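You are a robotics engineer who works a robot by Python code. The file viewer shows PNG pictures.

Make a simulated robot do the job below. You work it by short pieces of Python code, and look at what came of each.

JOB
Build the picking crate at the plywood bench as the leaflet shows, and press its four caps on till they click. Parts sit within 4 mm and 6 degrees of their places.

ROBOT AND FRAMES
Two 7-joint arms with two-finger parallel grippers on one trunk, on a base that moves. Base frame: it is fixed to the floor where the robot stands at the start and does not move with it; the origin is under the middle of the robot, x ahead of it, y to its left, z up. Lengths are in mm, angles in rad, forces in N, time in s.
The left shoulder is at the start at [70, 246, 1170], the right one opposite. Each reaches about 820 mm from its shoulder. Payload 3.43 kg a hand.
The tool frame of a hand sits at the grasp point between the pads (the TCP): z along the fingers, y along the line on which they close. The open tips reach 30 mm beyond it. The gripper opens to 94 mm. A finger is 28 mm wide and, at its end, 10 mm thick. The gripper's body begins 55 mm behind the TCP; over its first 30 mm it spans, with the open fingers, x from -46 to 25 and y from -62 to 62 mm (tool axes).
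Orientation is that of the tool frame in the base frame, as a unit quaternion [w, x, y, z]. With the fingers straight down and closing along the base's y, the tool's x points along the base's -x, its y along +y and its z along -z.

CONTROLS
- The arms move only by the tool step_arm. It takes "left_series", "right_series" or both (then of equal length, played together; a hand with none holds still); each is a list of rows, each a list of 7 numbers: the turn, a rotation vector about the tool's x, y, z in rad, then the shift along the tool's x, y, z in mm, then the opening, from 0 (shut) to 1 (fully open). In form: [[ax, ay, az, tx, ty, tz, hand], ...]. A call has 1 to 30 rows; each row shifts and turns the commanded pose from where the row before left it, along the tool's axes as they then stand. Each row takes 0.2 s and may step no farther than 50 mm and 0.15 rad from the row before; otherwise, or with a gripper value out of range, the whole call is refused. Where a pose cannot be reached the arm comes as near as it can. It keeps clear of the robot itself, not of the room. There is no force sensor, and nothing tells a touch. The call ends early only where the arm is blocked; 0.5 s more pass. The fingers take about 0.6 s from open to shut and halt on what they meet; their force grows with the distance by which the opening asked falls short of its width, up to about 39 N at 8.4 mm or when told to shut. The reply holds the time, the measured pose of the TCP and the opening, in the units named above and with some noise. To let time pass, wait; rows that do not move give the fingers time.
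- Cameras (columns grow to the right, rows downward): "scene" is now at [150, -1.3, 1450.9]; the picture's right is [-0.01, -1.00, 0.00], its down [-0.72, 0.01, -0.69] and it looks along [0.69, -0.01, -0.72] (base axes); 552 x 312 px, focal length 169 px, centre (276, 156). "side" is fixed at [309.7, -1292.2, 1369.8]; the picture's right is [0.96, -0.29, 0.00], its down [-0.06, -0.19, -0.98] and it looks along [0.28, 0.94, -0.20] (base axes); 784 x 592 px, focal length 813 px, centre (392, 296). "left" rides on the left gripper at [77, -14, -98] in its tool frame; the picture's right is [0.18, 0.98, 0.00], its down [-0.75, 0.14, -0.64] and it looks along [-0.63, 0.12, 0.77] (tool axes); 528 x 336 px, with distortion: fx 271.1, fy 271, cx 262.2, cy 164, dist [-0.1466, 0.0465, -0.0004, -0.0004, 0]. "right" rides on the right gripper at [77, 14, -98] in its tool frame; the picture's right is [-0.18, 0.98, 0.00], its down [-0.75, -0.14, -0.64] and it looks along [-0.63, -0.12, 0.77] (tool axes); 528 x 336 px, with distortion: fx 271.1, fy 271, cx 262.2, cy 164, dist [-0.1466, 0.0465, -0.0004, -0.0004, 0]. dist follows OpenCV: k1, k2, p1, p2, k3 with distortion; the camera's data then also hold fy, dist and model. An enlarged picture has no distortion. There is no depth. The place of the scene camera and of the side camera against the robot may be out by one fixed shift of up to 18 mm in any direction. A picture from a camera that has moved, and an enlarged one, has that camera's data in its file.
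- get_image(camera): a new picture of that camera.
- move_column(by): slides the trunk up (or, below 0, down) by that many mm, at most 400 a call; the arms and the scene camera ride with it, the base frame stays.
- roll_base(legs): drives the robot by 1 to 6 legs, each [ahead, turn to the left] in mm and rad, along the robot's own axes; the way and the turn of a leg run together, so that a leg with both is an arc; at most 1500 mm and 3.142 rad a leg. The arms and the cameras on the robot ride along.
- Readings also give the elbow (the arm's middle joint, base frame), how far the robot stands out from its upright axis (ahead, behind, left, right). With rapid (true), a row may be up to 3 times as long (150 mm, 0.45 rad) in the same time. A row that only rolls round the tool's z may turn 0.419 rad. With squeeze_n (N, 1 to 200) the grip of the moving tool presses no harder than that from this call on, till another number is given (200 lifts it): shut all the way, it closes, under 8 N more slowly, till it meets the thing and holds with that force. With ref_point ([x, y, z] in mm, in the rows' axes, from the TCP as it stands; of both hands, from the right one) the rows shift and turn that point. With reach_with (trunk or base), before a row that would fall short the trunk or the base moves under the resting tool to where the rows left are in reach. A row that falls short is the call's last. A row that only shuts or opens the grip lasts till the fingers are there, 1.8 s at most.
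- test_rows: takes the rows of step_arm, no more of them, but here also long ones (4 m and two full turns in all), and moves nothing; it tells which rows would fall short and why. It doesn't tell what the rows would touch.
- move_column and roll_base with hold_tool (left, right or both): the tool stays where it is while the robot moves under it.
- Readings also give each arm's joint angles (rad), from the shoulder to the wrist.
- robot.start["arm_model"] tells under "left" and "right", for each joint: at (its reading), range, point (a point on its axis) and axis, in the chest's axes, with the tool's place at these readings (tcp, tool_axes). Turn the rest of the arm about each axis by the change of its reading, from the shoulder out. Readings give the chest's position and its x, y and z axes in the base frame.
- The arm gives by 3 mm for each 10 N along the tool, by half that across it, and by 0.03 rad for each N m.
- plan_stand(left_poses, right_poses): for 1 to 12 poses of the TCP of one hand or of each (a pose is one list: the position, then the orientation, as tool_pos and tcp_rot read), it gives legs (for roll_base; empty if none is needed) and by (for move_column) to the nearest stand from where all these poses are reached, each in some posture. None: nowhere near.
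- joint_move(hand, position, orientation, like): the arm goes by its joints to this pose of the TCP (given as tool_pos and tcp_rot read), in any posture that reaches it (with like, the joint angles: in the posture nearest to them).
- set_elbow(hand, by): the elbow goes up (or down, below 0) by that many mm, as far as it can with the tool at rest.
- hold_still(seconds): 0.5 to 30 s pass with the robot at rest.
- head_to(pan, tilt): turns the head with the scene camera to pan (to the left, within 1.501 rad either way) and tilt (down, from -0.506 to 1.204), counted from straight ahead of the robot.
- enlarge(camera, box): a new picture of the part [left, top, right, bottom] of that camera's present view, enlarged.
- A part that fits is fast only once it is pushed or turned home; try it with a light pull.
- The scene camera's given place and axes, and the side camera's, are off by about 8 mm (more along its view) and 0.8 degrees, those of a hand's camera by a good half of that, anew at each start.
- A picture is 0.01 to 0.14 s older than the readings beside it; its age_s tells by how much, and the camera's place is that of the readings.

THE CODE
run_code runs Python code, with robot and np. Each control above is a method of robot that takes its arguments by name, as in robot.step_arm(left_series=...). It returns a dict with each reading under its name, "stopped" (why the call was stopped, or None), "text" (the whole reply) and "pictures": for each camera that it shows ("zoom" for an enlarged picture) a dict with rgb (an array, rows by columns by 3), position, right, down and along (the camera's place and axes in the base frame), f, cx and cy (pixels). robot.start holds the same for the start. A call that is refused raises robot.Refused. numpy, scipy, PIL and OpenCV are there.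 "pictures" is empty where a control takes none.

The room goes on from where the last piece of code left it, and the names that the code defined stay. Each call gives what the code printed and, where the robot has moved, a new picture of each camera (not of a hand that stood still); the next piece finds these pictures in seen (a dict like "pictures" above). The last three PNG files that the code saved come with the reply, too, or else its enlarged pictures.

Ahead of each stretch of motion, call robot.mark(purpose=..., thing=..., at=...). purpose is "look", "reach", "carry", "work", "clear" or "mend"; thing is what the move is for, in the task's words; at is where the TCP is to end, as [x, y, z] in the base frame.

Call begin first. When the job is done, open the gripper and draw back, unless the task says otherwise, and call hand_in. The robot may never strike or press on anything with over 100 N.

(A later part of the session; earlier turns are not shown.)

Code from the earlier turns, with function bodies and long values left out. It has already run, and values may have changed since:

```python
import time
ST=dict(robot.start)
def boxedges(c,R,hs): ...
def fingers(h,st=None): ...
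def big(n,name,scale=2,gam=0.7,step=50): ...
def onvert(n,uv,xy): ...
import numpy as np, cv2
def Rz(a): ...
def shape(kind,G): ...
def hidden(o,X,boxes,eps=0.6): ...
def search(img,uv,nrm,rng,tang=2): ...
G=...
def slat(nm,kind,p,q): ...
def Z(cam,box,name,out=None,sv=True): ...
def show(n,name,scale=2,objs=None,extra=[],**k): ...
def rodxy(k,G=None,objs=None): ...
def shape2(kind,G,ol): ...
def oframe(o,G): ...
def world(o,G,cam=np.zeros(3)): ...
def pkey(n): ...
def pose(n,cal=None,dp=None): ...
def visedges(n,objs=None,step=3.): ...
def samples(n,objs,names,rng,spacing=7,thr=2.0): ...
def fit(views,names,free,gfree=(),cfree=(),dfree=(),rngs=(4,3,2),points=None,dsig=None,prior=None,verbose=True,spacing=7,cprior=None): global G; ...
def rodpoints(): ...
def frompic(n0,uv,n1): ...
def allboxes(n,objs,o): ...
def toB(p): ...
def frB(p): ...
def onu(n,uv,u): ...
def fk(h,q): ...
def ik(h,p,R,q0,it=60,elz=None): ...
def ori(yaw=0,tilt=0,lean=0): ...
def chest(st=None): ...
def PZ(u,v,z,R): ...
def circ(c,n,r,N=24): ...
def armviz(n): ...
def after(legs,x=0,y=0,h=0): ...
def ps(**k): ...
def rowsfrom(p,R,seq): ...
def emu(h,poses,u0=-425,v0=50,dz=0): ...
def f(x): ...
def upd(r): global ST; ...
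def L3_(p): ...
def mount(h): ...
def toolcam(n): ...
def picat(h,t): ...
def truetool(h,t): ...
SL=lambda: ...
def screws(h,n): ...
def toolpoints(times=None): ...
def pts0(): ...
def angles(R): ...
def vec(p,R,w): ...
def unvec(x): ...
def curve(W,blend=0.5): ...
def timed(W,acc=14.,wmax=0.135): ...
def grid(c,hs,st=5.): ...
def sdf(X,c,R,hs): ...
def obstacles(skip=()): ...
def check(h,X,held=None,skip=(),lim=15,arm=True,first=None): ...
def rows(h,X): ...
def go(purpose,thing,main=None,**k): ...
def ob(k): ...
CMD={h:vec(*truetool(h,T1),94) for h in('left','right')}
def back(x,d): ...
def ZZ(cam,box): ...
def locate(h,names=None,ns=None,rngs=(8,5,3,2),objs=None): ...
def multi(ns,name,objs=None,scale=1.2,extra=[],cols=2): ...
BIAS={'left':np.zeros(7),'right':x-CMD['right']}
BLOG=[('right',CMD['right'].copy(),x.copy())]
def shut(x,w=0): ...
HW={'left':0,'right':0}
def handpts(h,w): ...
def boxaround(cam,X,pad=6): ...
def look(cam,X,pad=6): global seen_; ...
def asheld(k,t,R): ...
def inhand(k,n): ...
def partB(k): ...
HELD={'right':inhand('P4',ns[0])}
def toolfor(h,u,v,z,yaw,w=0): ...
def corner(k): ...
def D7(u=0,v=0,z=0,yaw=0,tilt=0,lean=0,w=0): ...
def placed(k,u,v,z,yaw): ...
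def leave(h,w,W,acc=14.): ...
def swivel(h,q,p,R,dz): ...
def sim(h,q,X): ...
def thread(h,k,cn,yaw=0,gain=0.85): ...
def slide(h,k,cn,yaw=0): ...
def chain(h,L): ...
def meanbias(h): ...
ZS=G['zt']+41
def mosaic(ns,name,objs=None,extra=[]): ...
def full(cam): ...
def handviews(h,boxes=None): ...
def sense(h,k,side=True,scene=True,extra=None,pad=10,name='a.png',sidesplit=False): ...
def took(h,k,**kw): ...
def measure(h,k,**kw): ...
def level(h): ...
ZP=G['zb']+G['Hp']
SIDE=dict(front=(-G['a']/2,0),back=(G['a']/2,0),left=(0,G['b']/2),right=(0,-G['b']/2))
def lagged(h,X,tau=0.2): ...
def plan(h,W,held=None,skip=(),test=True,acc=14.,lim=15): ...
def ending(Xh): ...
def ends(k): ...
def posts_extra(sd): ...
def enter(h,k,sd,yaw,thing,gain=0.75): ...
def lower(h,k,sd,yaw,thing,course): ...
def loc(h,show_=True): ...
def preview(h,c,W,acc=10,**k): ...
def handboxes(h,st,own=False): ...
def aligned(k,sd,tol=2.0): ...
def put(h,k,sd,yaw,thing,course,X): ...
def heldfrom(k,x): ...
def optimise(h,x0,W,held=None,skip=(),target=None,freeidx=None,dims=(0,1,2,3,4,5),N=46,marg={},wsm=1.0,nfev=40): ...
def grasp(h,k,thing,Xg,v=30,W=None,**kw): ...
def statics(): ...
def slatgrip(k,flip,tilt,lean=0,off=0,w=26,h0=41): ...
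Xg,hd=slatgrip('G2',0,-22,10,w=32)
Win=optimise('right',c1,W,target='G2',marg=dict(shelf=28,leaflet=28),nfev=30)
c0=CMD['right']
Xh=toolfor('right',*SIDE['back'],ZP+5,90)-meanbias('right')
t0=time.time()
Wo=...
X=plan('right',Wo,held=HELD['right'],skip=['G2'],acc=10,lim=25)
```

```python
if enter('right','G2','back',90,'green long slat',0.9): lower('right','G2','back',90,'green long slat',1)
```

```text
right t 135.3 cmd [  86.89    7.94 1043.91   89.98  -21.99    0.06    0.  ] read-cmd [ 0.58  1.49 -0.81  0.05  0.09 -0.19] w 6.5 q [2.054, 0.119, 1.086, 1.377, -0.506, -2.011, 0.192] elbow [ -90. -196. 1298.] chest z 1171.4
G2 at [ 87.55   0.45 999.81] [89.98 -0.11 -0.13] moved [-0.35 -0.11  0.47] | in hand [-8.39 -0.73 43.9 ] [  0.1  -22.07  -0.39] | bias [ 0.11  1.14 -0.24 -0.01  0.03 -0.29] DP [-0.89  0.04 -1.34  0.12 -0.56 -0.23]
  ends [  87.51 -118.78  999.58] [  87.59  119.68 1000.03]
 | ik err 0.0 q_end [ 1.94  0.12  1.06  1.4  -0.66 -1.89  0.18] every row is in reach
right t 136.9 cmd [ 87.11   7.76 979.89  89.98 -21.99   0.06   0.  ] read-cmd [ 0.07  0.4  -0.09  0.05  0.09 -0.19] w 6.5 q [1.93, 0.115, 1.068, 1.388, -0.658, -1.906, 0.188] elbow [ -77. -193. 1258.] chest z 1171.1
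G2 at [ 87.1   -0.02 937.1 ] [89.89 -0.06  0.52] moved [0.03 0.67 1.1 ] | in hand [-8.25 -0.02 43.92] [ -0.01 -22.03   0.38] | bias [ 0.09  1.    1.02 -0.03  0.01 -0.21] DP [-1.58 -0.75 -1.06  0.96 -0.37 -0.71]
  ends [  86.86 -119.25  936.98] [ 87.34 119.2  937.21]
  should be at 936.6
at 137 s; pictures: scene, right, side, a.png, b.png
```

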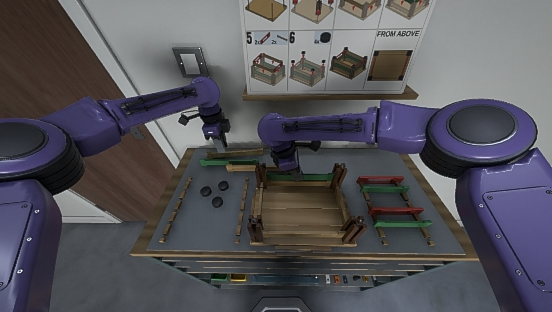

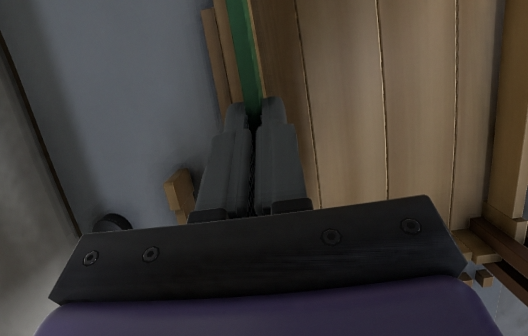

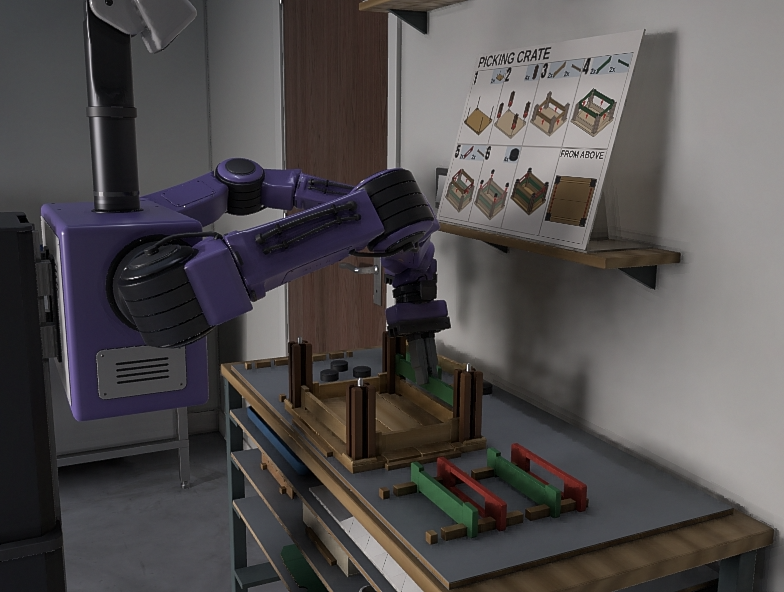

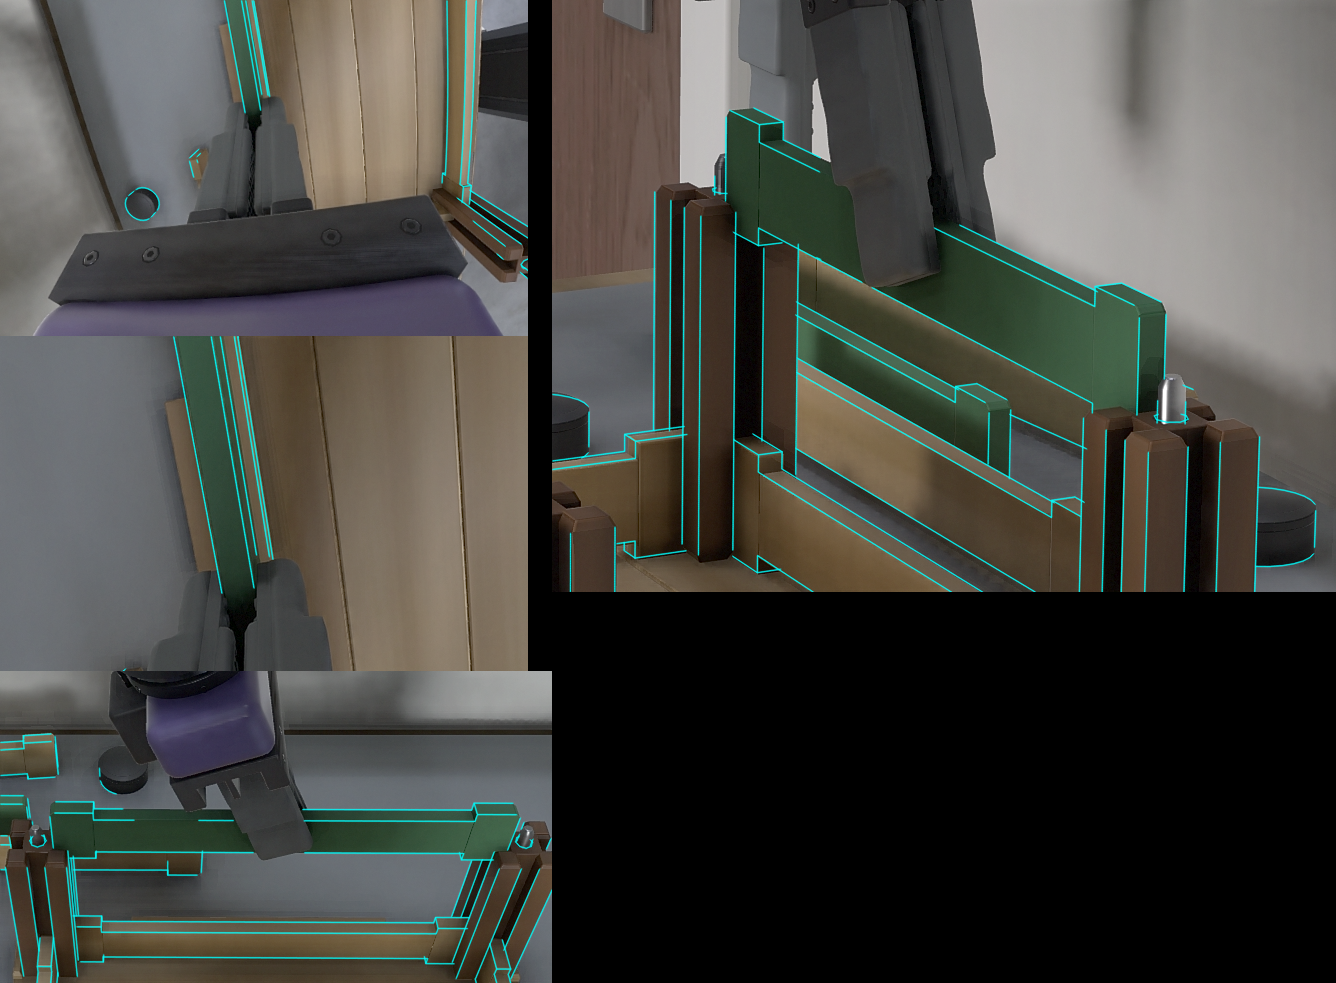

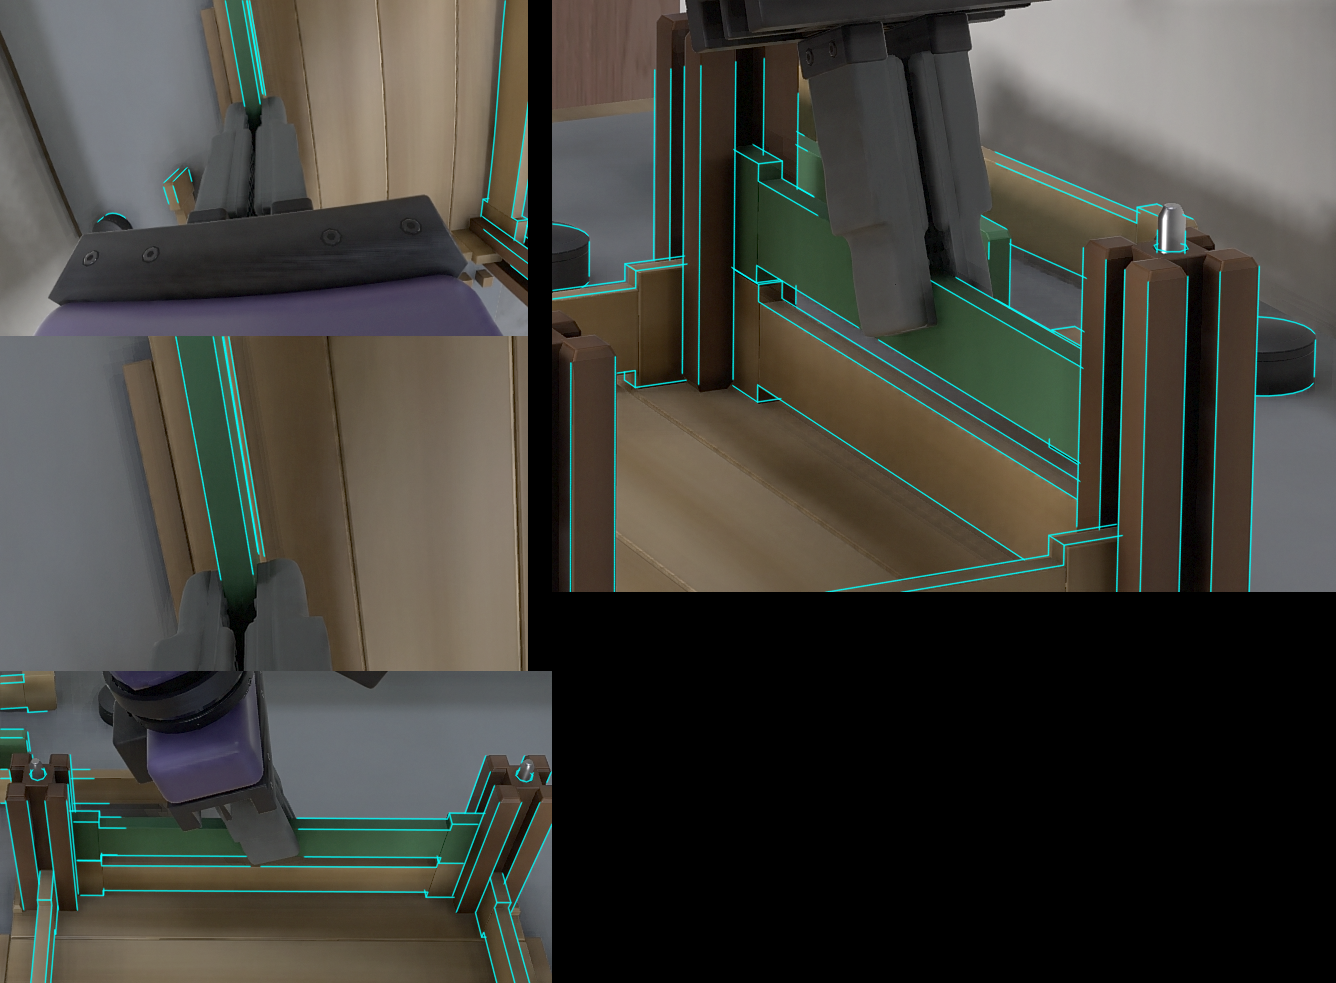

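```python
placed('G2',*SIDE['back'],G['zb']+G['He'],90)
c=shut(CMD['right'],24);c1=c+D7(z=55)
X=leave('right',24,[(c1,35)])
r=go('clear','green long slat',right=X)
BIAS['right']=meanbias('right')
u,v,yw=ob('g2');Xg=D7(u,v,ZS,yw,0,0,26)
W=[(D7(82,-30,1080,90,-15,0,26),46),(D7(u,v,1075,90,0,0,26),46,70),(Xg,25)]
X=plan('right',W,acc=10,lim=22)
print(np.array([np.r_[a[0],a[1],a[2]] for a in sim('right',ST['right_joint angles'],X)])[::3])
```

```text
right 5 rows: tip-G2 7.2@0.0, finger-G2 9.9@0.0 | ik err 0.0 q_end [ 2.03  0.13  1.09  1.39 -0.54 -2.    0.2 ]
   every row is in reach
right t 138.6 cmd [  87.11    7.76 1034.89   89.98  -21.99    0.06   24.  ] read-cmd [ 1.66  0.27  0.41  0.05  0.09 -0.19] w 23.6 q [2.028, 0.122, 1.096, 1.379, -0.532, -2.005, 0.199] elbow [ -88. -196. 1288.] chest z 1171.7
right 16 rows: finger-h2 8.6@16.0, tip-g2 9.1@14.3, tip-mat 11.0@16.0, tip-h2 13.2@16.0, finger-g2 13.6@16.0 | ik err 0.1 q_end [ 1.85  1.2   1.09  1.78 -1.04 -1.6  -0.53]
   lagged, before the end: 
   every row is in reach
[[   2.04    0.15    1.1     1.41   -0.54   -2.      0.2     0.    -87.69 -204.44 1291.02]
 [   2.11    0.45    1.14    1.62   -0.58   -1.96    0.11    0.01 -111.2  -289.62 1300.9 ]
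 [   2.14    0.92    1.14    1.79   -0.66   -1.97   -0.12    0.02 -176.79 -402.62 1267.28]
 [   2.09    1.18    1.14    1.78   -0.75   -1.95   -0.35    0.   -224.31 -446.29 1228.79]
 [   1.94    1.22    1.12    1.8    -0.94   -1.73   -0.48    0.   -226.67 -451.64 1204.94]
 [   1.85    1.2     1.09    1.78   -1.04   -1.6    -0.53    0.04 -220.8  -449.86 1194.26]]
at 139 s; pictures: scene, right, side
```

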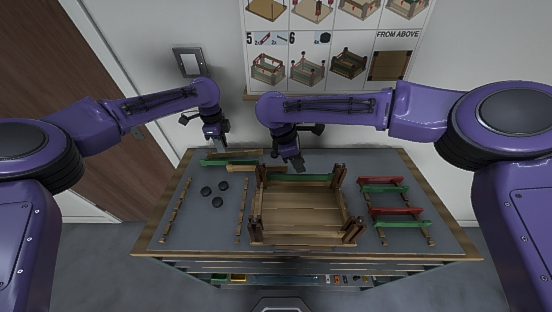

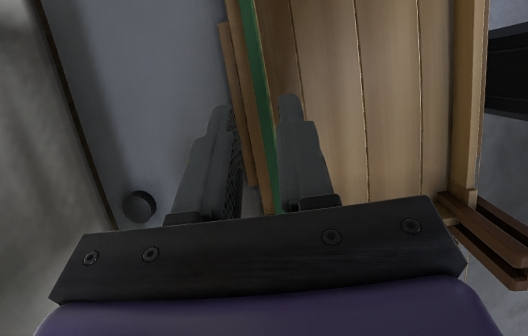

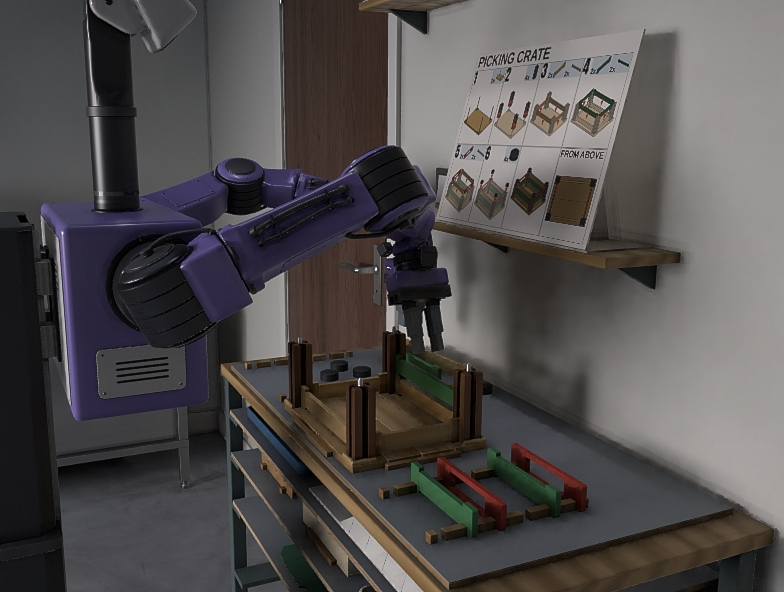

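```python
grasp('right','g2','green short slat',Xg,25,W[:-1])
def carry_short(k,sd,mid):
    level('right');c0=CMD['right'];Xh=toolfor('right',*SIDE[sd],ZP+5,0)-meanbias('right')
    W=[(c0+D7(z=75),35,25),(np.r_[mid[0],mid[1],Xh[2]+30,mid[2],0,0,0],46)]+ending(Xh)
    X=plan('right',W,held=HELD['right'],skip=[k],acc=11,lim=18)
    print(robot.test_rows(right_series=rows('right',np.vstack([X,Xh-D7(z=80)])))['text']);return X
X=carry_short('g2','left',(45,-250,65))
```

```text
right t 142.9 cmd [  69.98 -301.05  928.95   90.02    0.02    0.08    0.  ] read-cmd [ 0.61  1.47 -0.25 -0.08 -0.1  -0.17] w 6.8 q [1.848, 1.204, 1.098, 1.784, -1.04, -1.602, -0.527] elbow [-221. -452. 1194.] chest z 1171.8
g2 at [  69.82 -299.97  888.62] [90.   -0.05  0.28] moved [-0.06  0.36  0.59] | in hand [-0.55  0.   39.68] [ 0.01 -0.1   0.2 ] | bias [-0.12  0.57 -0.65 -0.04 -0.07 -0.16] DP [-1.49 -0.76  0.29  0.03 -0.05 -0.64]
right 21 rows: held-rackpeg -4.1@0.0, held-mat 1.1@0.0, held-P1 4.9@21.0, held-P3 5.0@21.0, held-rods 5.3@20.7, tip-mat 10.9@0.0, finger-h2 17.6@0.0 | ik err 0.1 q_end [ 2.25  0.03  1.09  1.59 -0.43 -1.43  1.67]
   lagged, before the end: held-rackpeg -4.1@0.0, held-mat 1.1@0.0, tip-mat 10.9@0.0, held-rods 13.9@10.0, finger-h2 17.6@0.0
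   every row is in reach
every row is in reach
at 143 s; pictures: scene, right, side, a.png
```

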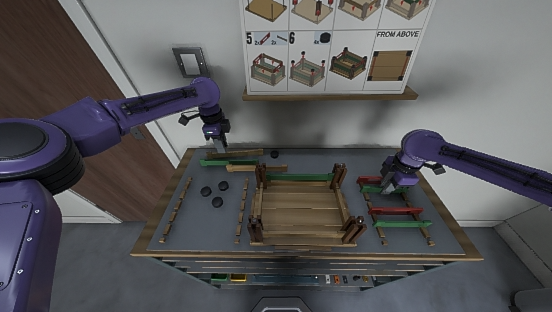

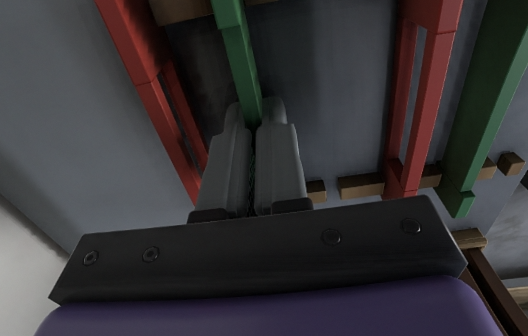

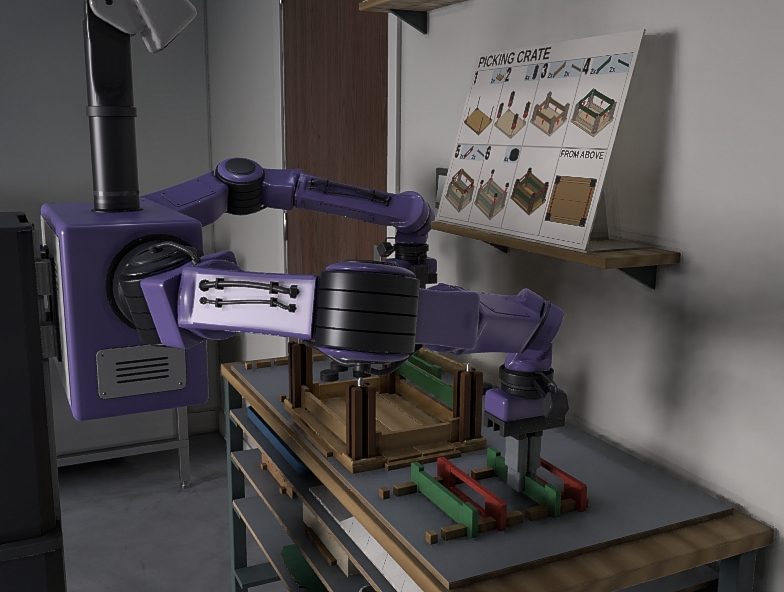

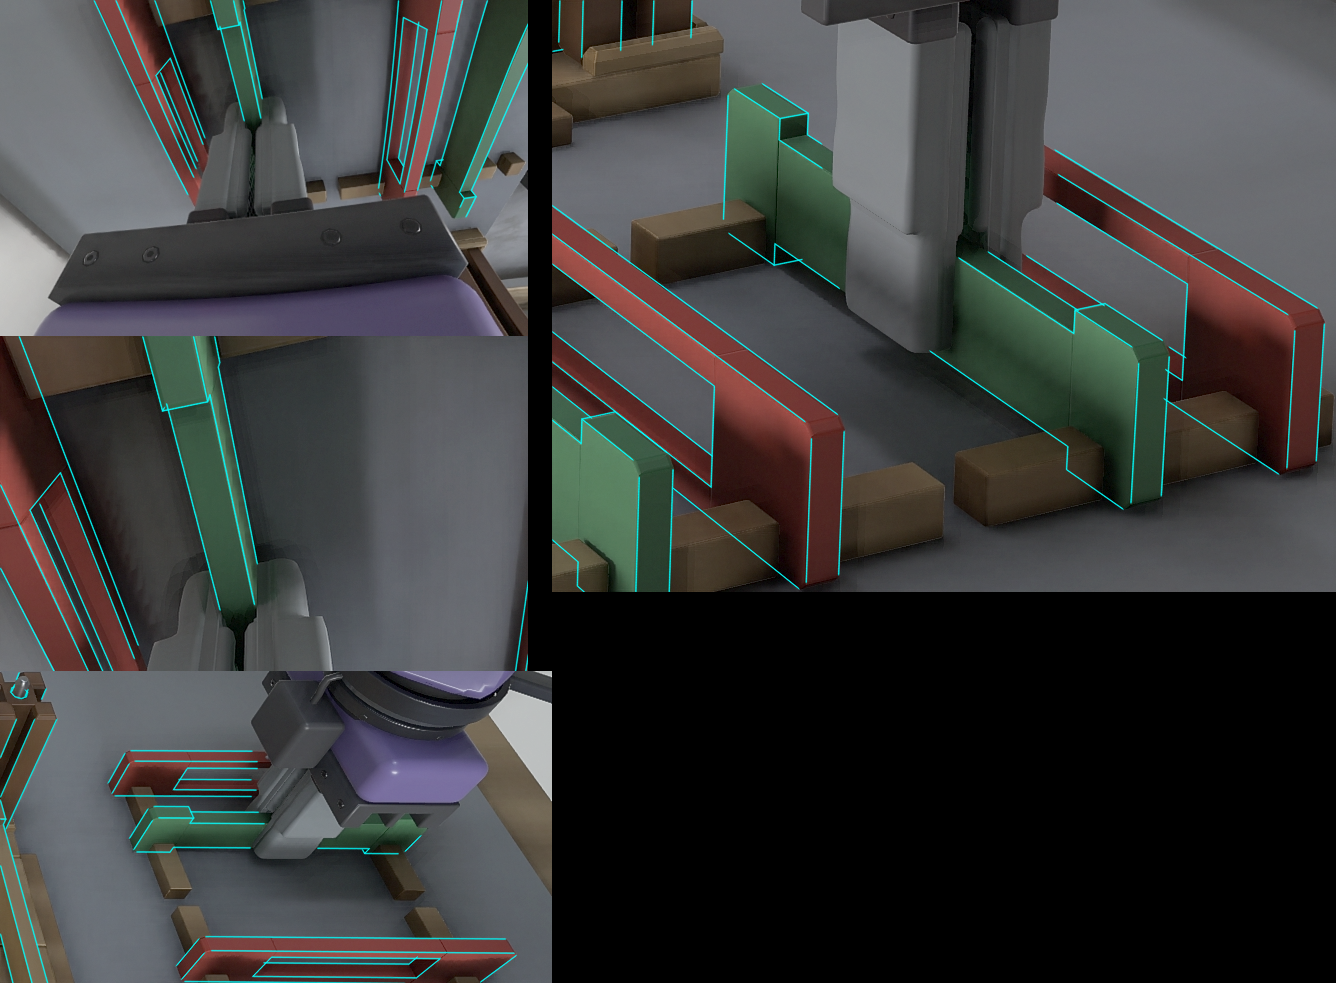

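```python
import os
def only(*names):
    for f in('a.png','b.png','c.png'):
        if f not in names and os.path.exists(f): os.remove(f)
X=carry_short('g2','left',(40,-265,62))
put('right','g2','left',0,'green short slat',1,X);only('b.png')
```

```text
right 21 rows: held-rackpeg -4.1@0.0, held-mat 1.1@0.0, held-P1 4.9@21.0, held-P3 5.0@21.0, held-rods 5.3@20.7, tip-mat 10.9@0.0, finger-h2 17.6@0.0 | ik err 0.1 q_end [ 2.24  0.04  1.1   1.59 -0.44 -1.44  1.68]
   lagged, before the end: held-rackpeg -4.1@0.0, held-mat 1.1@0.0, tip-mat 10.9@0.0, held-rods 16.1@10.3, finger-h2 17.6@0.0
   every row is in reach
every row is in reach
right t 147.7 cmd [  -0.65  127.02 1053.81   -0.     -0.07    0.09    0.  ] read-cmd [-0.07  2.06 -0.81  0.16 -0.28  0.  ] w 6.7 q [2.258, 0.021, 1.08, 1.571, -0.408, -1.438, 1.656] elbow [-121. -168. 1342.] chest z 1168.3
g2 at [   1.28  129.17 1012.35] [ 0.3   0.43 -0.17] moved [ 1.59  0.68 -1.39] | in hand [-0.63  0.21 41.39] [ 0.07  0.16 -0.1 ] | bias [ 1.5   1.98 -0.06  0.23 -0.2  -0.01] DP [ 0.32  0.97  1.2  -0.2   1.36 -0.49]
  ends [ -77.84  128.76 1012.95] [  80.4   129.57 1011.76]
  worst end off by 1.97
right t 149.0 cmd [  -1.85  126.15 1041.63   -0.22    0.25    0.09    0.  ] read-cmd [ 0.62  2.2   0.27 -0.2  -0.02 -0.07] w 6.7 q [2.239, 0.023, 1.079, 1.593, -0.454, -1.407, 1.677] elbow [-118. -168. 1340.] chest z 1168.6
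g2 at [  -0.49  128.32 1000.46] [-0.22 -0.1  -0.09] moved [0.14 0.27 0.06] | in hand [-0.45  0.2  41.34] [ 0.03  0.1  -0.07] | bias [ 0.76  2.    0.17 -0.02 -0.05 -0.06] DP [-0.29  0.23  0.95  0.88 -0.33  0.13]
  ends [ -79.61  128.62 1000.32] [  78.63  128.02 1000.6 ]
 | ik err 0.1 q_end [ 2.14 -0.01  1.01  1.62 -0.59 -1.26  1.67] every row is in reach
right t 150.6 cmd [ -1.57 126.   976.98  -0.22   0.25   0.09   0.  ] read-cmd [ 2.29  3.27  3.22 -0.2  -0.13 -0.08] w 6.7 q [2.143, -0.021, 1.007, 1.604, -0.579, -1.264, 1.662] elbow [-104. -153. 1315.] chest z 1170.0
g2 at [  0.68 128.81 935.92] [-0.28 -0.04  0.29] moved [ 0.43  0.38 -1.36] | in hand [-0.45  0.06 43.17] [-0.03  0.2   0.31] | bias [ 1.61  2.78  2.11 -0.02 -0.01 -0.06] DP [ 0.14  0.9   1.32 -0.39 -0.23  0.52]
  ends [-78.45 129.19 935.87] [ 79.8  128.43 935.97]
  should be at 936.6
at 151 s; pictures: scene, right, side, b.png
```

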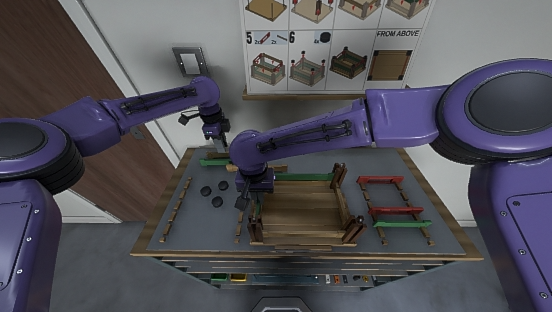

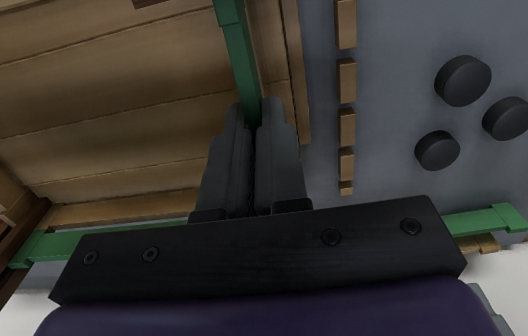

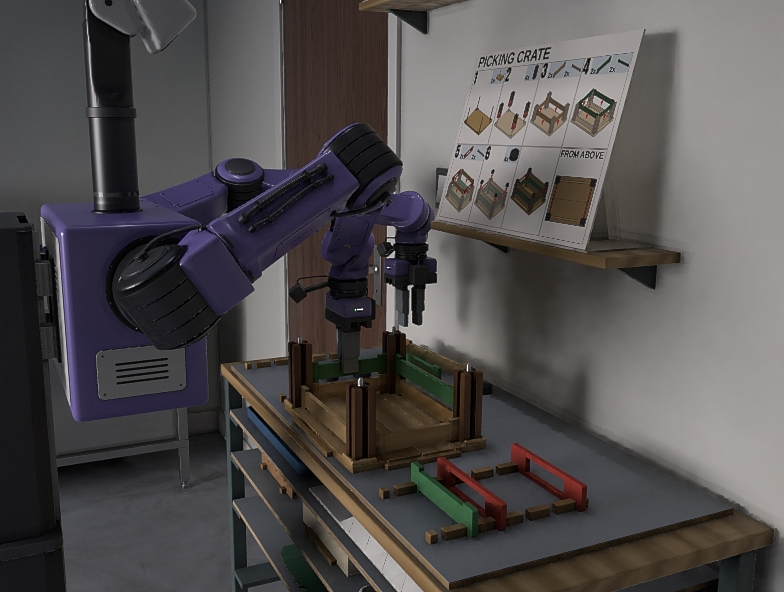

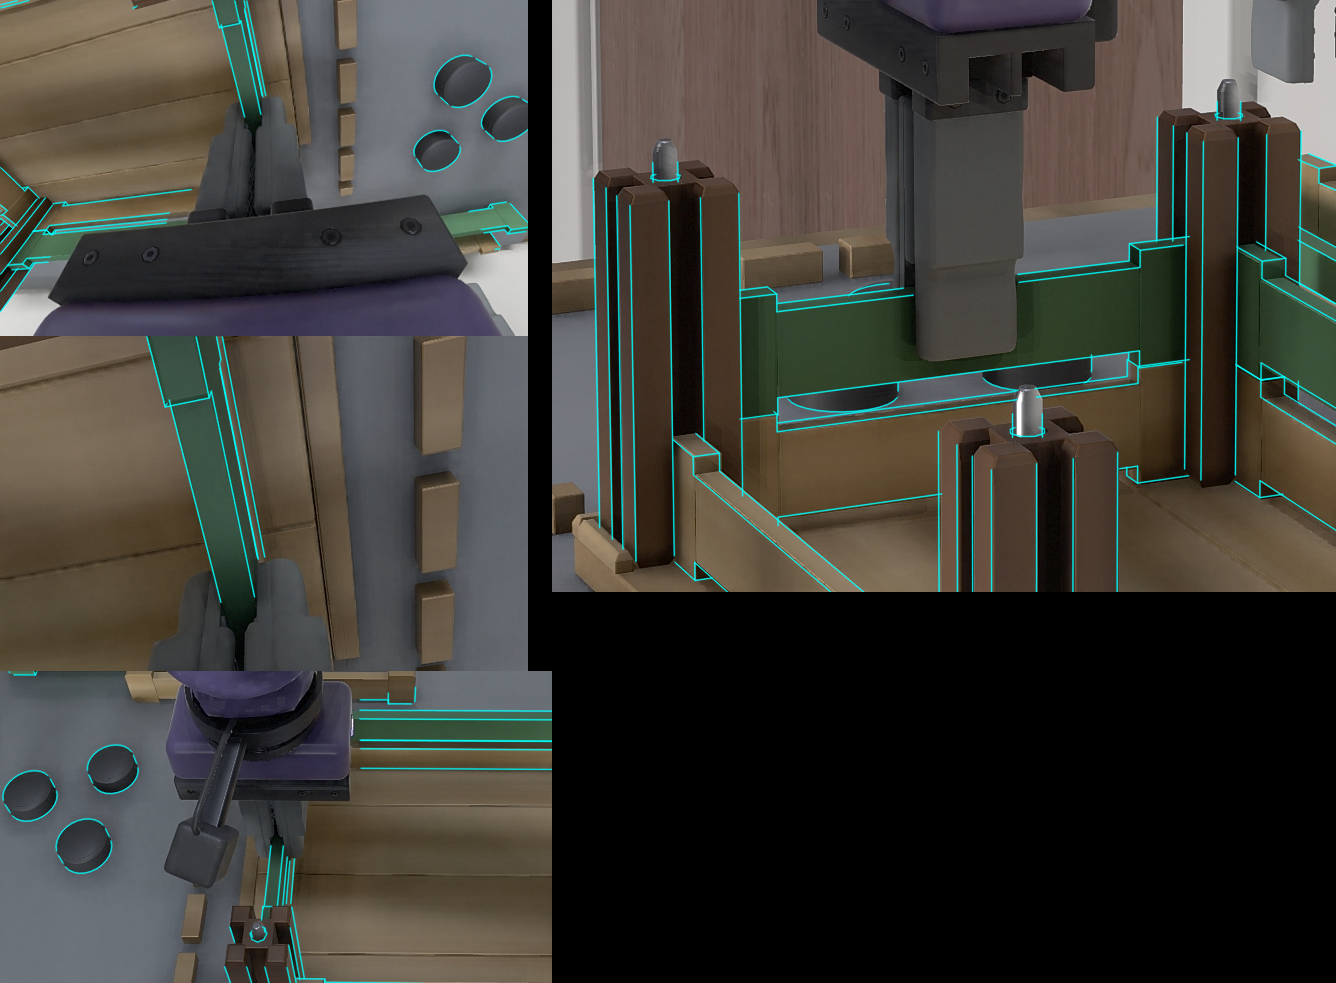

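```python
placed('g2',*SIDE['left'],G['zb']+G['He'],0)
c=shut(CMD['right'],24);c1=c+D7(z=50)
X=leave('right',24,[(c1,35)])
r=go('clear','green short slat',right=X)
BIAS['right']=meanbias('right');BIAS['right'][1]=0.5
u,v,yw=ob('g1');Xg=D7(u,v,ZS+1,yw,0,0,26)
W=[(D7(0,70,1078,8,0,0,24),46,50),(D7(-10,-235,1078,75,0,0,26),46),(back(Xg,75),40,30),(Xg,20)]
X=plan('right',W,acc=10,lim=22)
print(np.array([np.r_[a[0],a[1],a[2]] for a in sim('right',ST['right_joint angles'],X)])[::3])
```

```text
right 5 rows: tip-g2 6.0@0.0, finger-g2 11.2@0.0 | ik err 0.0 q_end [ 2.22  0.02  1.06  1.6  -0.49 -1.37  1.67]
   every row is in reach
right t 152.4 cmd [  -1.57  126.   1026.98   -0.22    0.25    0.09   24.  ] read-cmd [ 0.91  1.45  1.02 -0.2  -0.13 -0.08] w 23.9 q [2.217, 0.017, 1.061, 1.6, -0.485, -1.37, 1.672] elbow [-113. -167. 1331.] chest z 1170.5
right 21 rows: tip-g1 9.1@19.3, finger-h1 9.2@21.0, tip-mat 12.0@21.0, tip-h1 13.1@19.0, finger-g1 14.4@21.0 | ik err 0.1 q_end [ 2.08  1.61  0.9   2.24 -1.14 -1.76 -0.36]
   lagged, before the end: tip-h1 20.3@19.0
   every row is in reach
[[   2.22    0.04    1.06    1.62   -0.49   -1.38    1.66    0.   -115.68 -172.27 1335.77]
 [   2.29    0.25    1.09    1.75   -0.47   -1.48    1.5     0.   -128.67 -232.93 1349.55]
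 [   2.29    0.59    1.1     1.96   -0.56   -1.61    1.13    0.01 -150.91 -327.63 1328.22]
 [   2.28    0.95    1.09    2.1    -0.61   -1.79    0.69    0.   -197.52 -409.27 1283.88]
 [   2.26    1.29    1.09    2.16   -0.66   -1.99    0.22    0.   -258.83 -460.78 1227.92]
 [   2.2     1.57    1.05    2.24   -0.82   -2.03   -0.16    0.   -318.51 -480.73 1174.83]
 [   2.11    1.62    0.94    2.25   -1.07   -1.83   -0.33    0.   -331.35 -481.92 1161.09]]
at 152 s; pictures: scene, right, side
```

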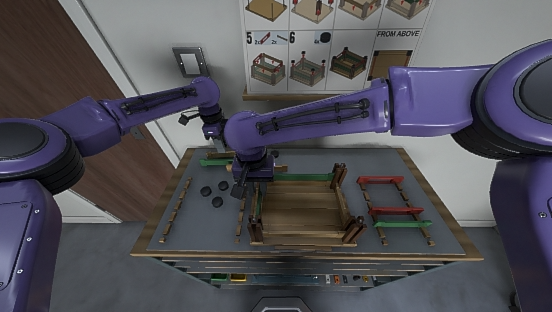

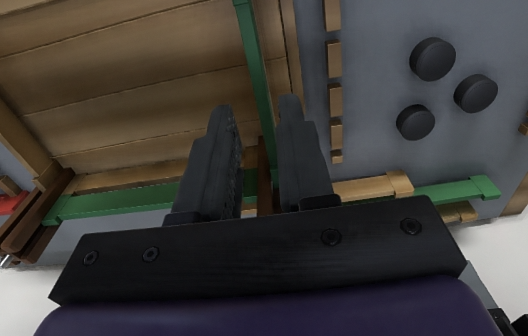

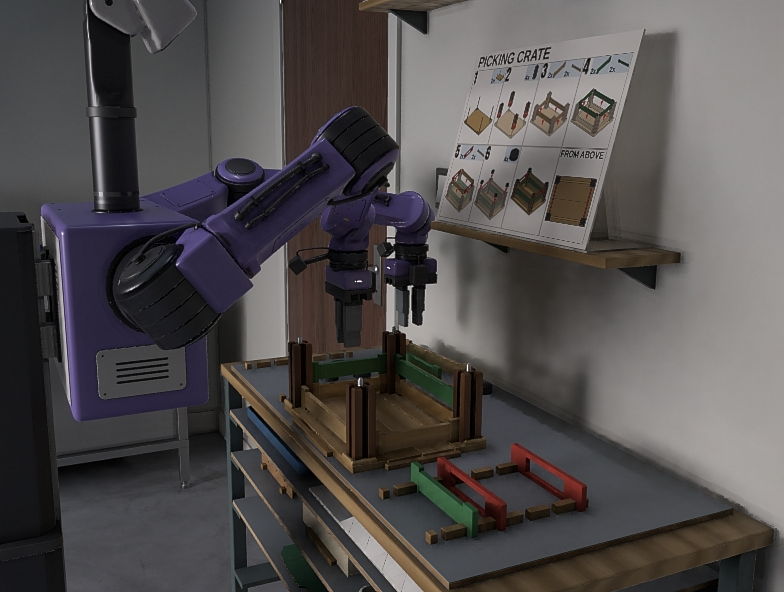

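```python
grasp('right','g1','green short slat',Xg,20,W[:-1])
X=carry_short('g1','right',(-25,-255,50))
```

```text
right t 157.6 cmd [ -50.2  -300.38  929.91   90.03    0.03    0.08    0.  ] read-cmd [ 0.29  3.29 -0.81 -0.01 -0.03 -0.08] w 6.9 q [2.136, 1.609, 0.852, 2.25, -1.141, -1.765, -0.353] elbow [-329. -482. 1159.] chest z 1170.3
g1 at [ -49.84 -300.08  888.25] [90.08 -0.05  0.58] moved [-0.21 -0.06  0.22] | in hand [ 2.43  0.21 41.64] [-0.01 -0.1   0.54] | bias [ 0.59  2.76 -0.01  0.06 -0.08 -0.12] DP [-1.31 -0.26  0.61  0.56  0.58  0.91]
right 20 rows: held-rackpeg -4.9@0.0, held-mat 0.0@0.0, held-P2 4.8@20.0, held-P4 4.9@20.0, held-rods 5.1@19.7, tip-mat 11.8@0.0, finger-h1 17.9@0.0 | ik err 0.1 q_end [ 2.32  0.89  0.98  2.08 -0.66 -1.67  1.54]
   lagged, before the end: held-rackpeg -4.9@0.0, held-mat 0.0@0.0, tip-mat 11.8@0.0, held-rods 17.5@18.0, finger-h1 17.9@0.0
   every row is in reach
every row is in reach
at 158 s; pictures: scene, right, side, a.png
```

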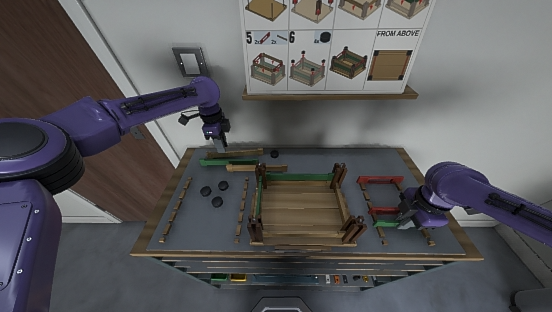

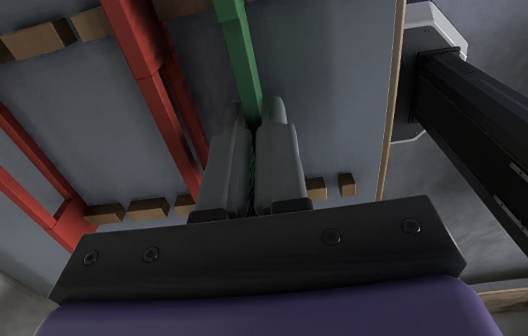

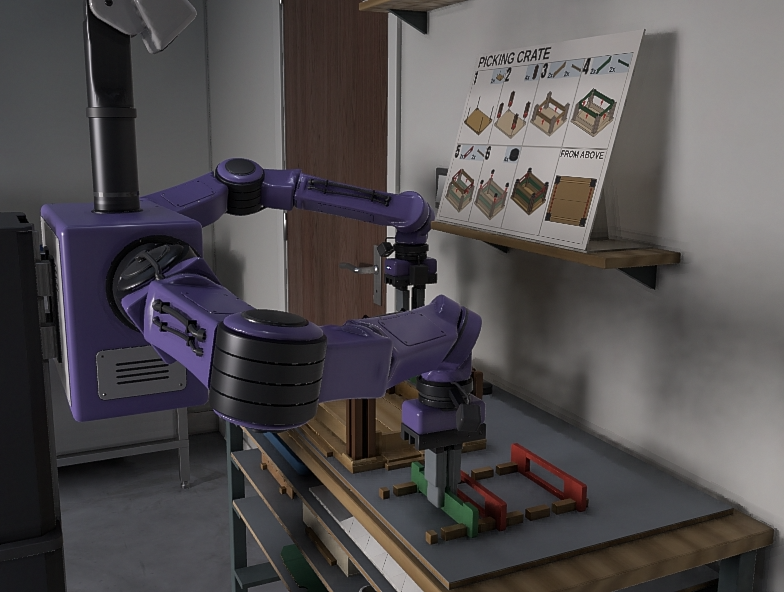

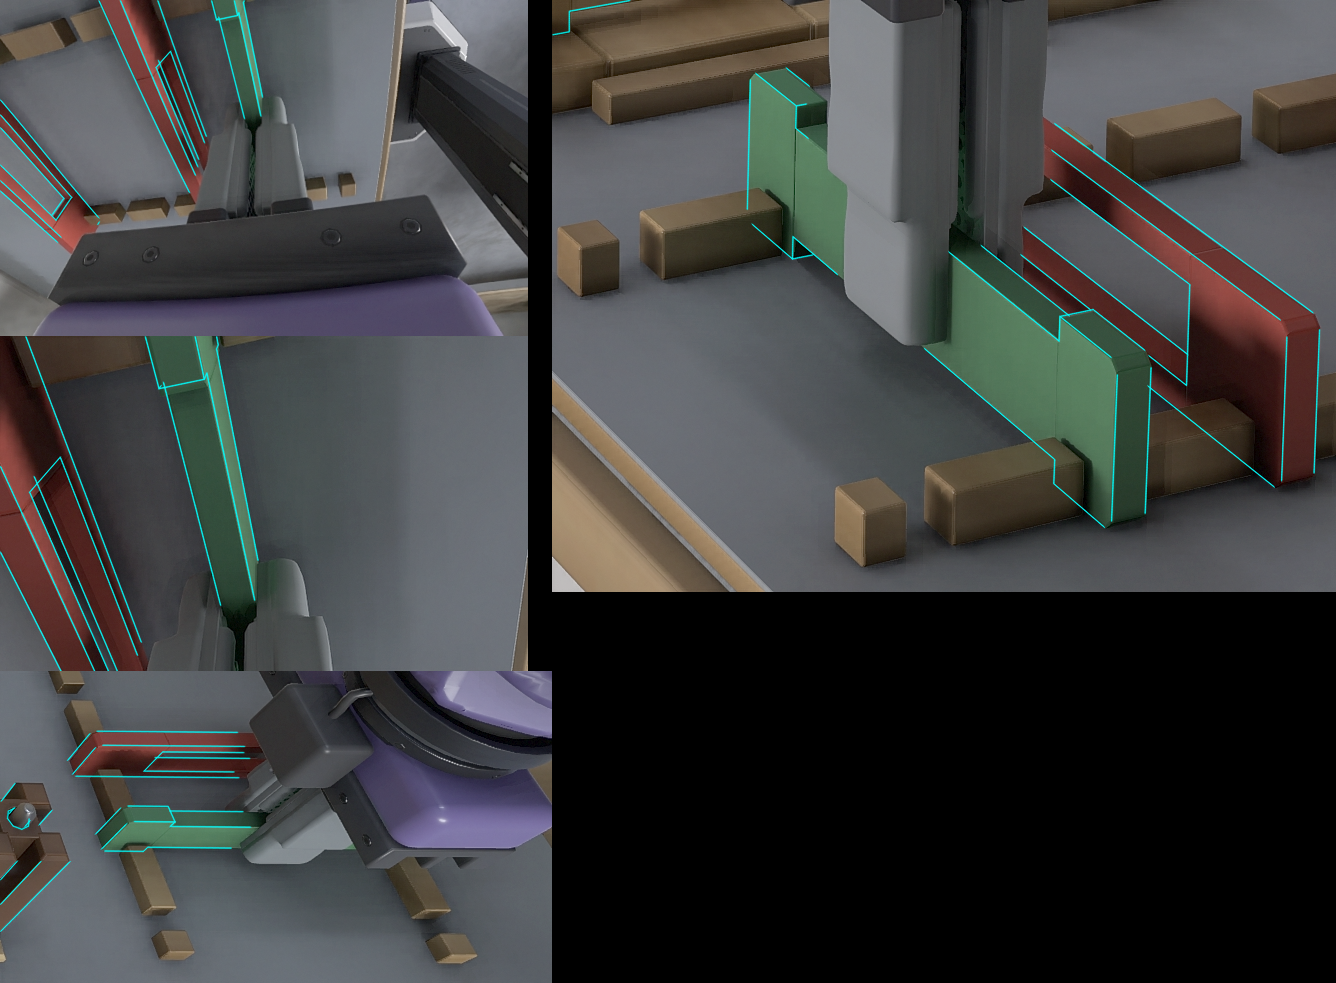

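```python
def meanbias(h):
    L=np.array([x-c_ for hh,c_,x in BLOG if hh==h]);w=0.78**np.arange(len(L))[::-1];b=(L*w[:,None]).sum(0)/w.sum();b[6]=0;return b
print(meanbias('right'),meanbias('left'))
def put(h,k,sd,yaw,thing,course,X):
    go('carry',thing,**{h:X});measure(h,k,extra=posts_extra(sd),name='c.png')
    if aligned(k,sd,2.6) and enter(h,k,sd,yaw,thing,0.8): lower(h,k,sd,yaw,thing,course);only('b.png')
X=carry_short('g1','right',(-25,-255,50))
put('right','g1','right',0,'green short slat',1,X)
```

```text
[ 0.63  1.95  0.38  0.02 -0.06 -0.1   0.  ] [ 1.08  0.21 -0.02  0.01  0.07 -0.03  0.  ]
right 20 rows: held-rackpeg -4.9@0.0, held-mat 0.0@0.0, held-P2 4.5@20.0, held-P4 4.7@20.0, held-rods 4.8@19.7, tip-mat 11.8@0.0, finger-h1 17.9@0.0 | ik err 0.1 q_end [ 2.32  0.89  0.98  2.08 -0.66 -1.67  1.54]
   lagged, before the end: held-rackpeg -4.9@0.0, held-mat 0.0@0.0, tip-mat 11.8@0.0, held-rods 17.3@18.0, finger-h1 17.9@0.0
   every row is in reach
every row is in reach
right t 162.1 cmd [   1.87 -130.07 1055.44   -0.01   -0.04    0.1     0.  ] read-cmd [ 0.43  1.69 -0.44 -0.3  -0.07 -0.11] w 6.8 q [2.292, 0.897, 1.012, 2.079, -0.665, -1.686, 1.557] elbow [-188. -402. 1289.] chest z 1170.5
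g1 at [   1.34 -127.58 1013.73] [-0.27 -0.09  0.56] moved [ 1.45  0.61 -0.04] | in hand [ 1.5   0.01 42.6 ] [ 0.   -0.35  0.54] | bias [ 1.16  2.45  0.88 -0.26 -0.21 -0.11] DP [-0.07  0.56  0.12  2.94 -1.23  1.55]
  ends [ -77.78 -127.21 1013.6 ] [  80.46 -127.96 1013.86]
  worst end off by 1.6
right t 163.3 cmd [   0.85 -130.31 1041.9     0.2    -0.12    0.1     0.  ] read-cmd [ 1.27  2.16  0.   -0.51 -0.11 -0.12] w 6.8 q [2.251, 0.909, 1.018, 2.091, -0.709, -1.667, 1.56] elbow [-184. -401. 1282.] chest z 1170.2
g1 at [   0.65 -128.48  999.9 ] [-0.19  0.02  0.41] moved [ 0.46 -0.14  0.36] | in hand [ 1.07  0.07 42.45] [ 0.06 -0.18  0.44] | bias [ 1.01  1.77  0.46 -0.46 -0.07 -0.07] DP [ 0.19  1.06  0.22  0.85 -0.01  2.3 ]
  ends [ -78.47 -128.22  999.93] [  79.77 -128.75  999.88]
 | ik err 0.1 q_end [ 2.11  0.91  0.97  2.12 -0.92 -1.53  1.54] every row is in reach
right t 164.8 cmd [   0.52 -130.05  977.8     0.2    -0.12    0.1     0.  ] read-cmd [ 1.04  1.47 -0.1  -0.39  0.01 -0.11] w 6.9 q [2.117, 0.904, 0.972, 2.112, -0.913, -1.522, 1.541] elbow [-174. -404. 1259.] chest z 1170.8
g1 at [   0.53 -129.01  936.02] [-0.12 -0.03  0.43] moved [ 0.25 -0.64  0.48] | in hand [ 1.19  0.09 41.95] [ 0.03 -0.13  0.41] | bias [ 1.27  0.94  0.17 -0.36  0.02 -0.12] DP [ 0.59  1.21  0.59 -0.51  0.61  0.47]
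  ends [ -78.59 -128.84  935.98] [  79.66 -129.18  936.06]
  should be at 936.6
at 165 s; pictures: scene, right, side, b.png
```

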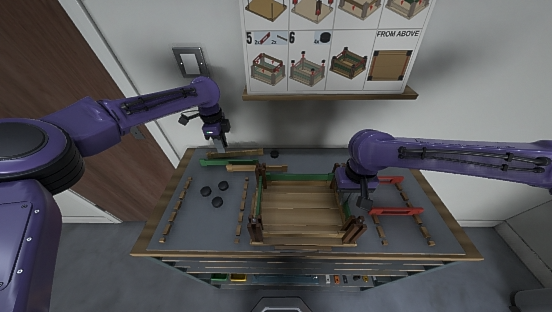

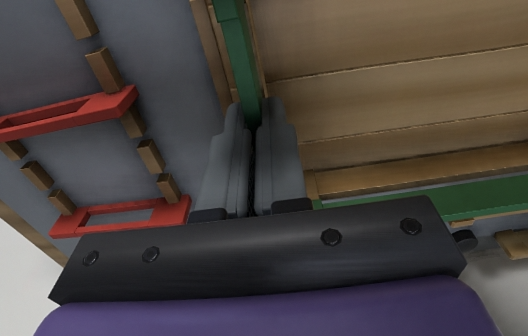

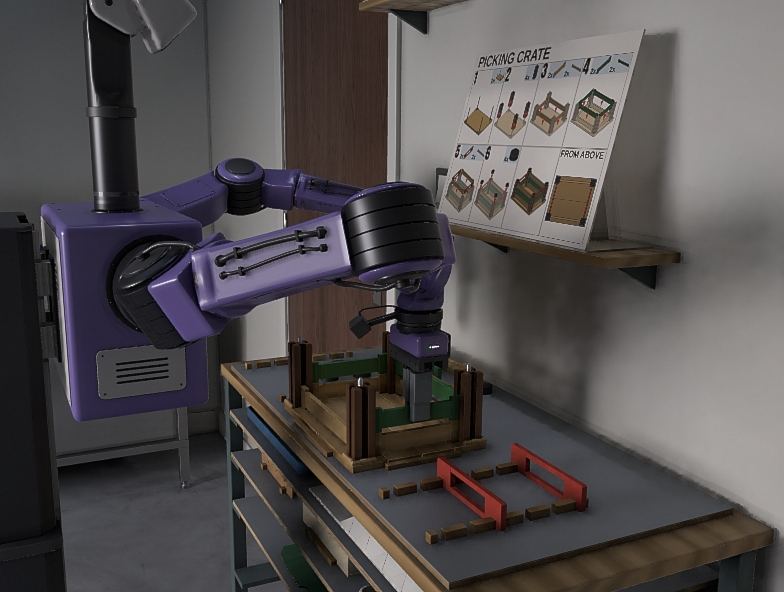

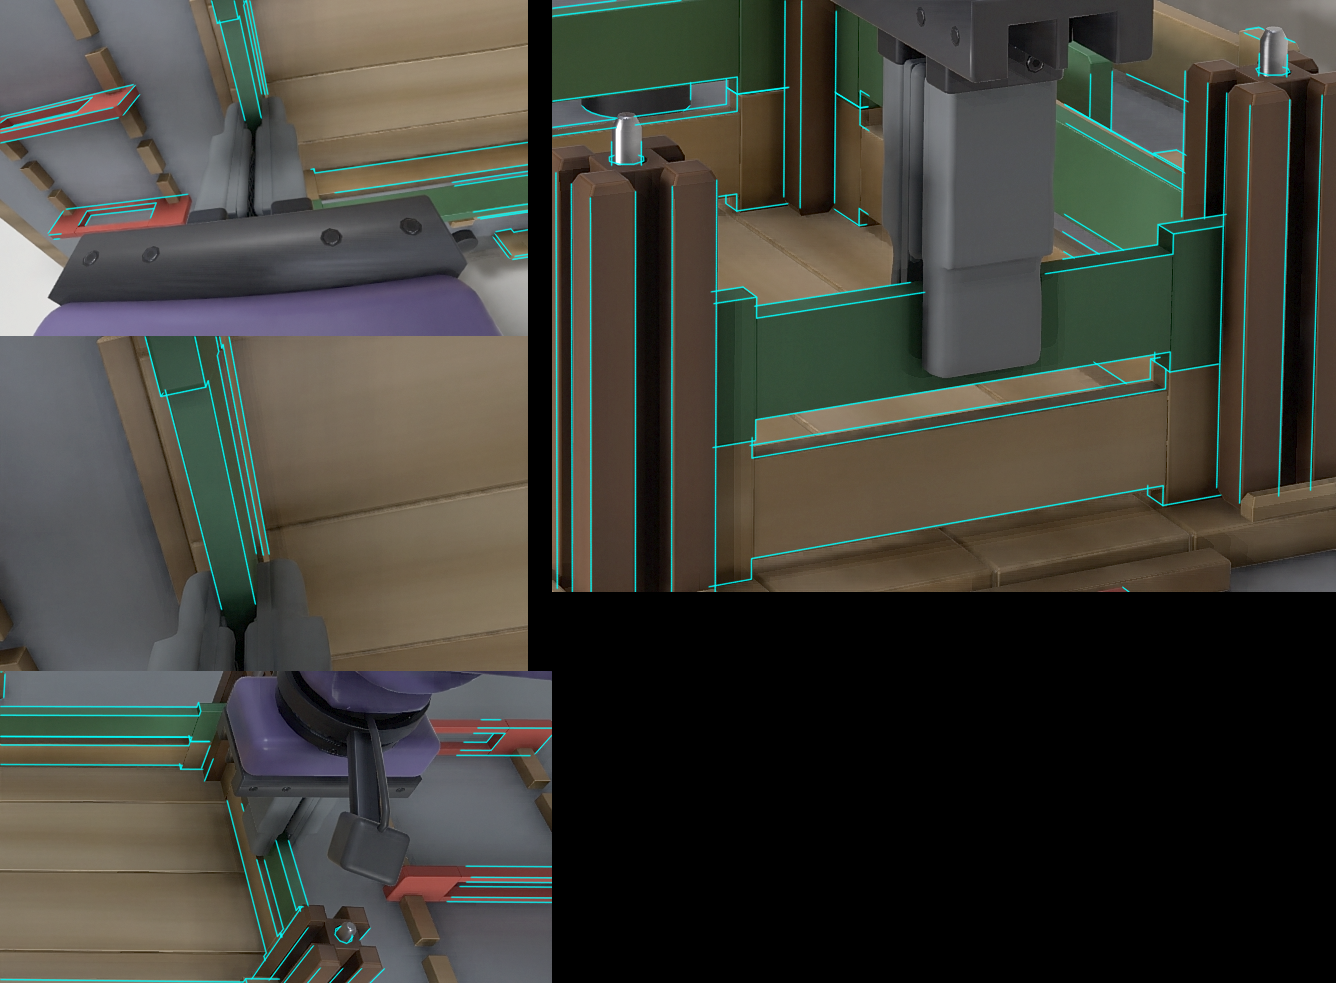

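```python
placed('g1',*SIDE['right'],G['zb']+G['He'],0)
c=shut(CMD['right'],24)
u,v,yw=ob('h2')
X=leave('right',24,[(c+D7(z=75),35,25),(D7(50,-255,1065,50,0,0,26),46),(D7(u,v,1040,90,0,0,26),40)],acc=12)
r=go('clear','green short slat',right=X)
loc('left')
u,v,yw=ob('G1');Xg=D7(u,v+10,ZS+1,yw-180,0,0,20)
X=plan('left',[(Xg,20)],acc=10,lim=22)
```

```text
right 20 rows: tip-g1 6.1@0.0, finger-g1 12.0@0.0 | ik err 0.1 q_end [ 1.94  1.09  1.26  1.59 -0.77 -1.93 -0.45]
   every row is in reach
right t 169.7 cmd [ 110.21 -299.92 1040.     90.      0.      0.     26.  ] read-cmd [-1.52  0.92  0.2  -0.15 -0.08 -0.09] w 25.8 q [1.95, 1.091, 1.25, 1.599, -0.775, -1.929, -0.445] elbow [-198. -433. 1222.] chest z 1171.5
left true [ 196.94  279.16 1008.94  -90.11    0.27   -0.01] bias [ 2.44 -0.84 -1.06 -0.11  0.27 -0.01] DP [ 1.24 -0.71  0.1   0.51  1.36  0.46]
left 6 rows: finger-L2 5.9@6.0, tip-G1 6.0@4.3, tip-L2 6.8@4.0, tip-mat 12.0@6.0, finger-G1 12.7@6.0, finger-L3 19.2@6.0, tip-L3 21.8@6.0 | ik err 0.0 q_end [ 1.81  0.46  0.96  1.12 -0.72 -1.46 -0.65]
   lagged, before the end: tip-L2 16.3@4.0, tip-G1 21.0@4.0
   every row is in reach
at 170 s; pictures: scene, right, side, a.png
```

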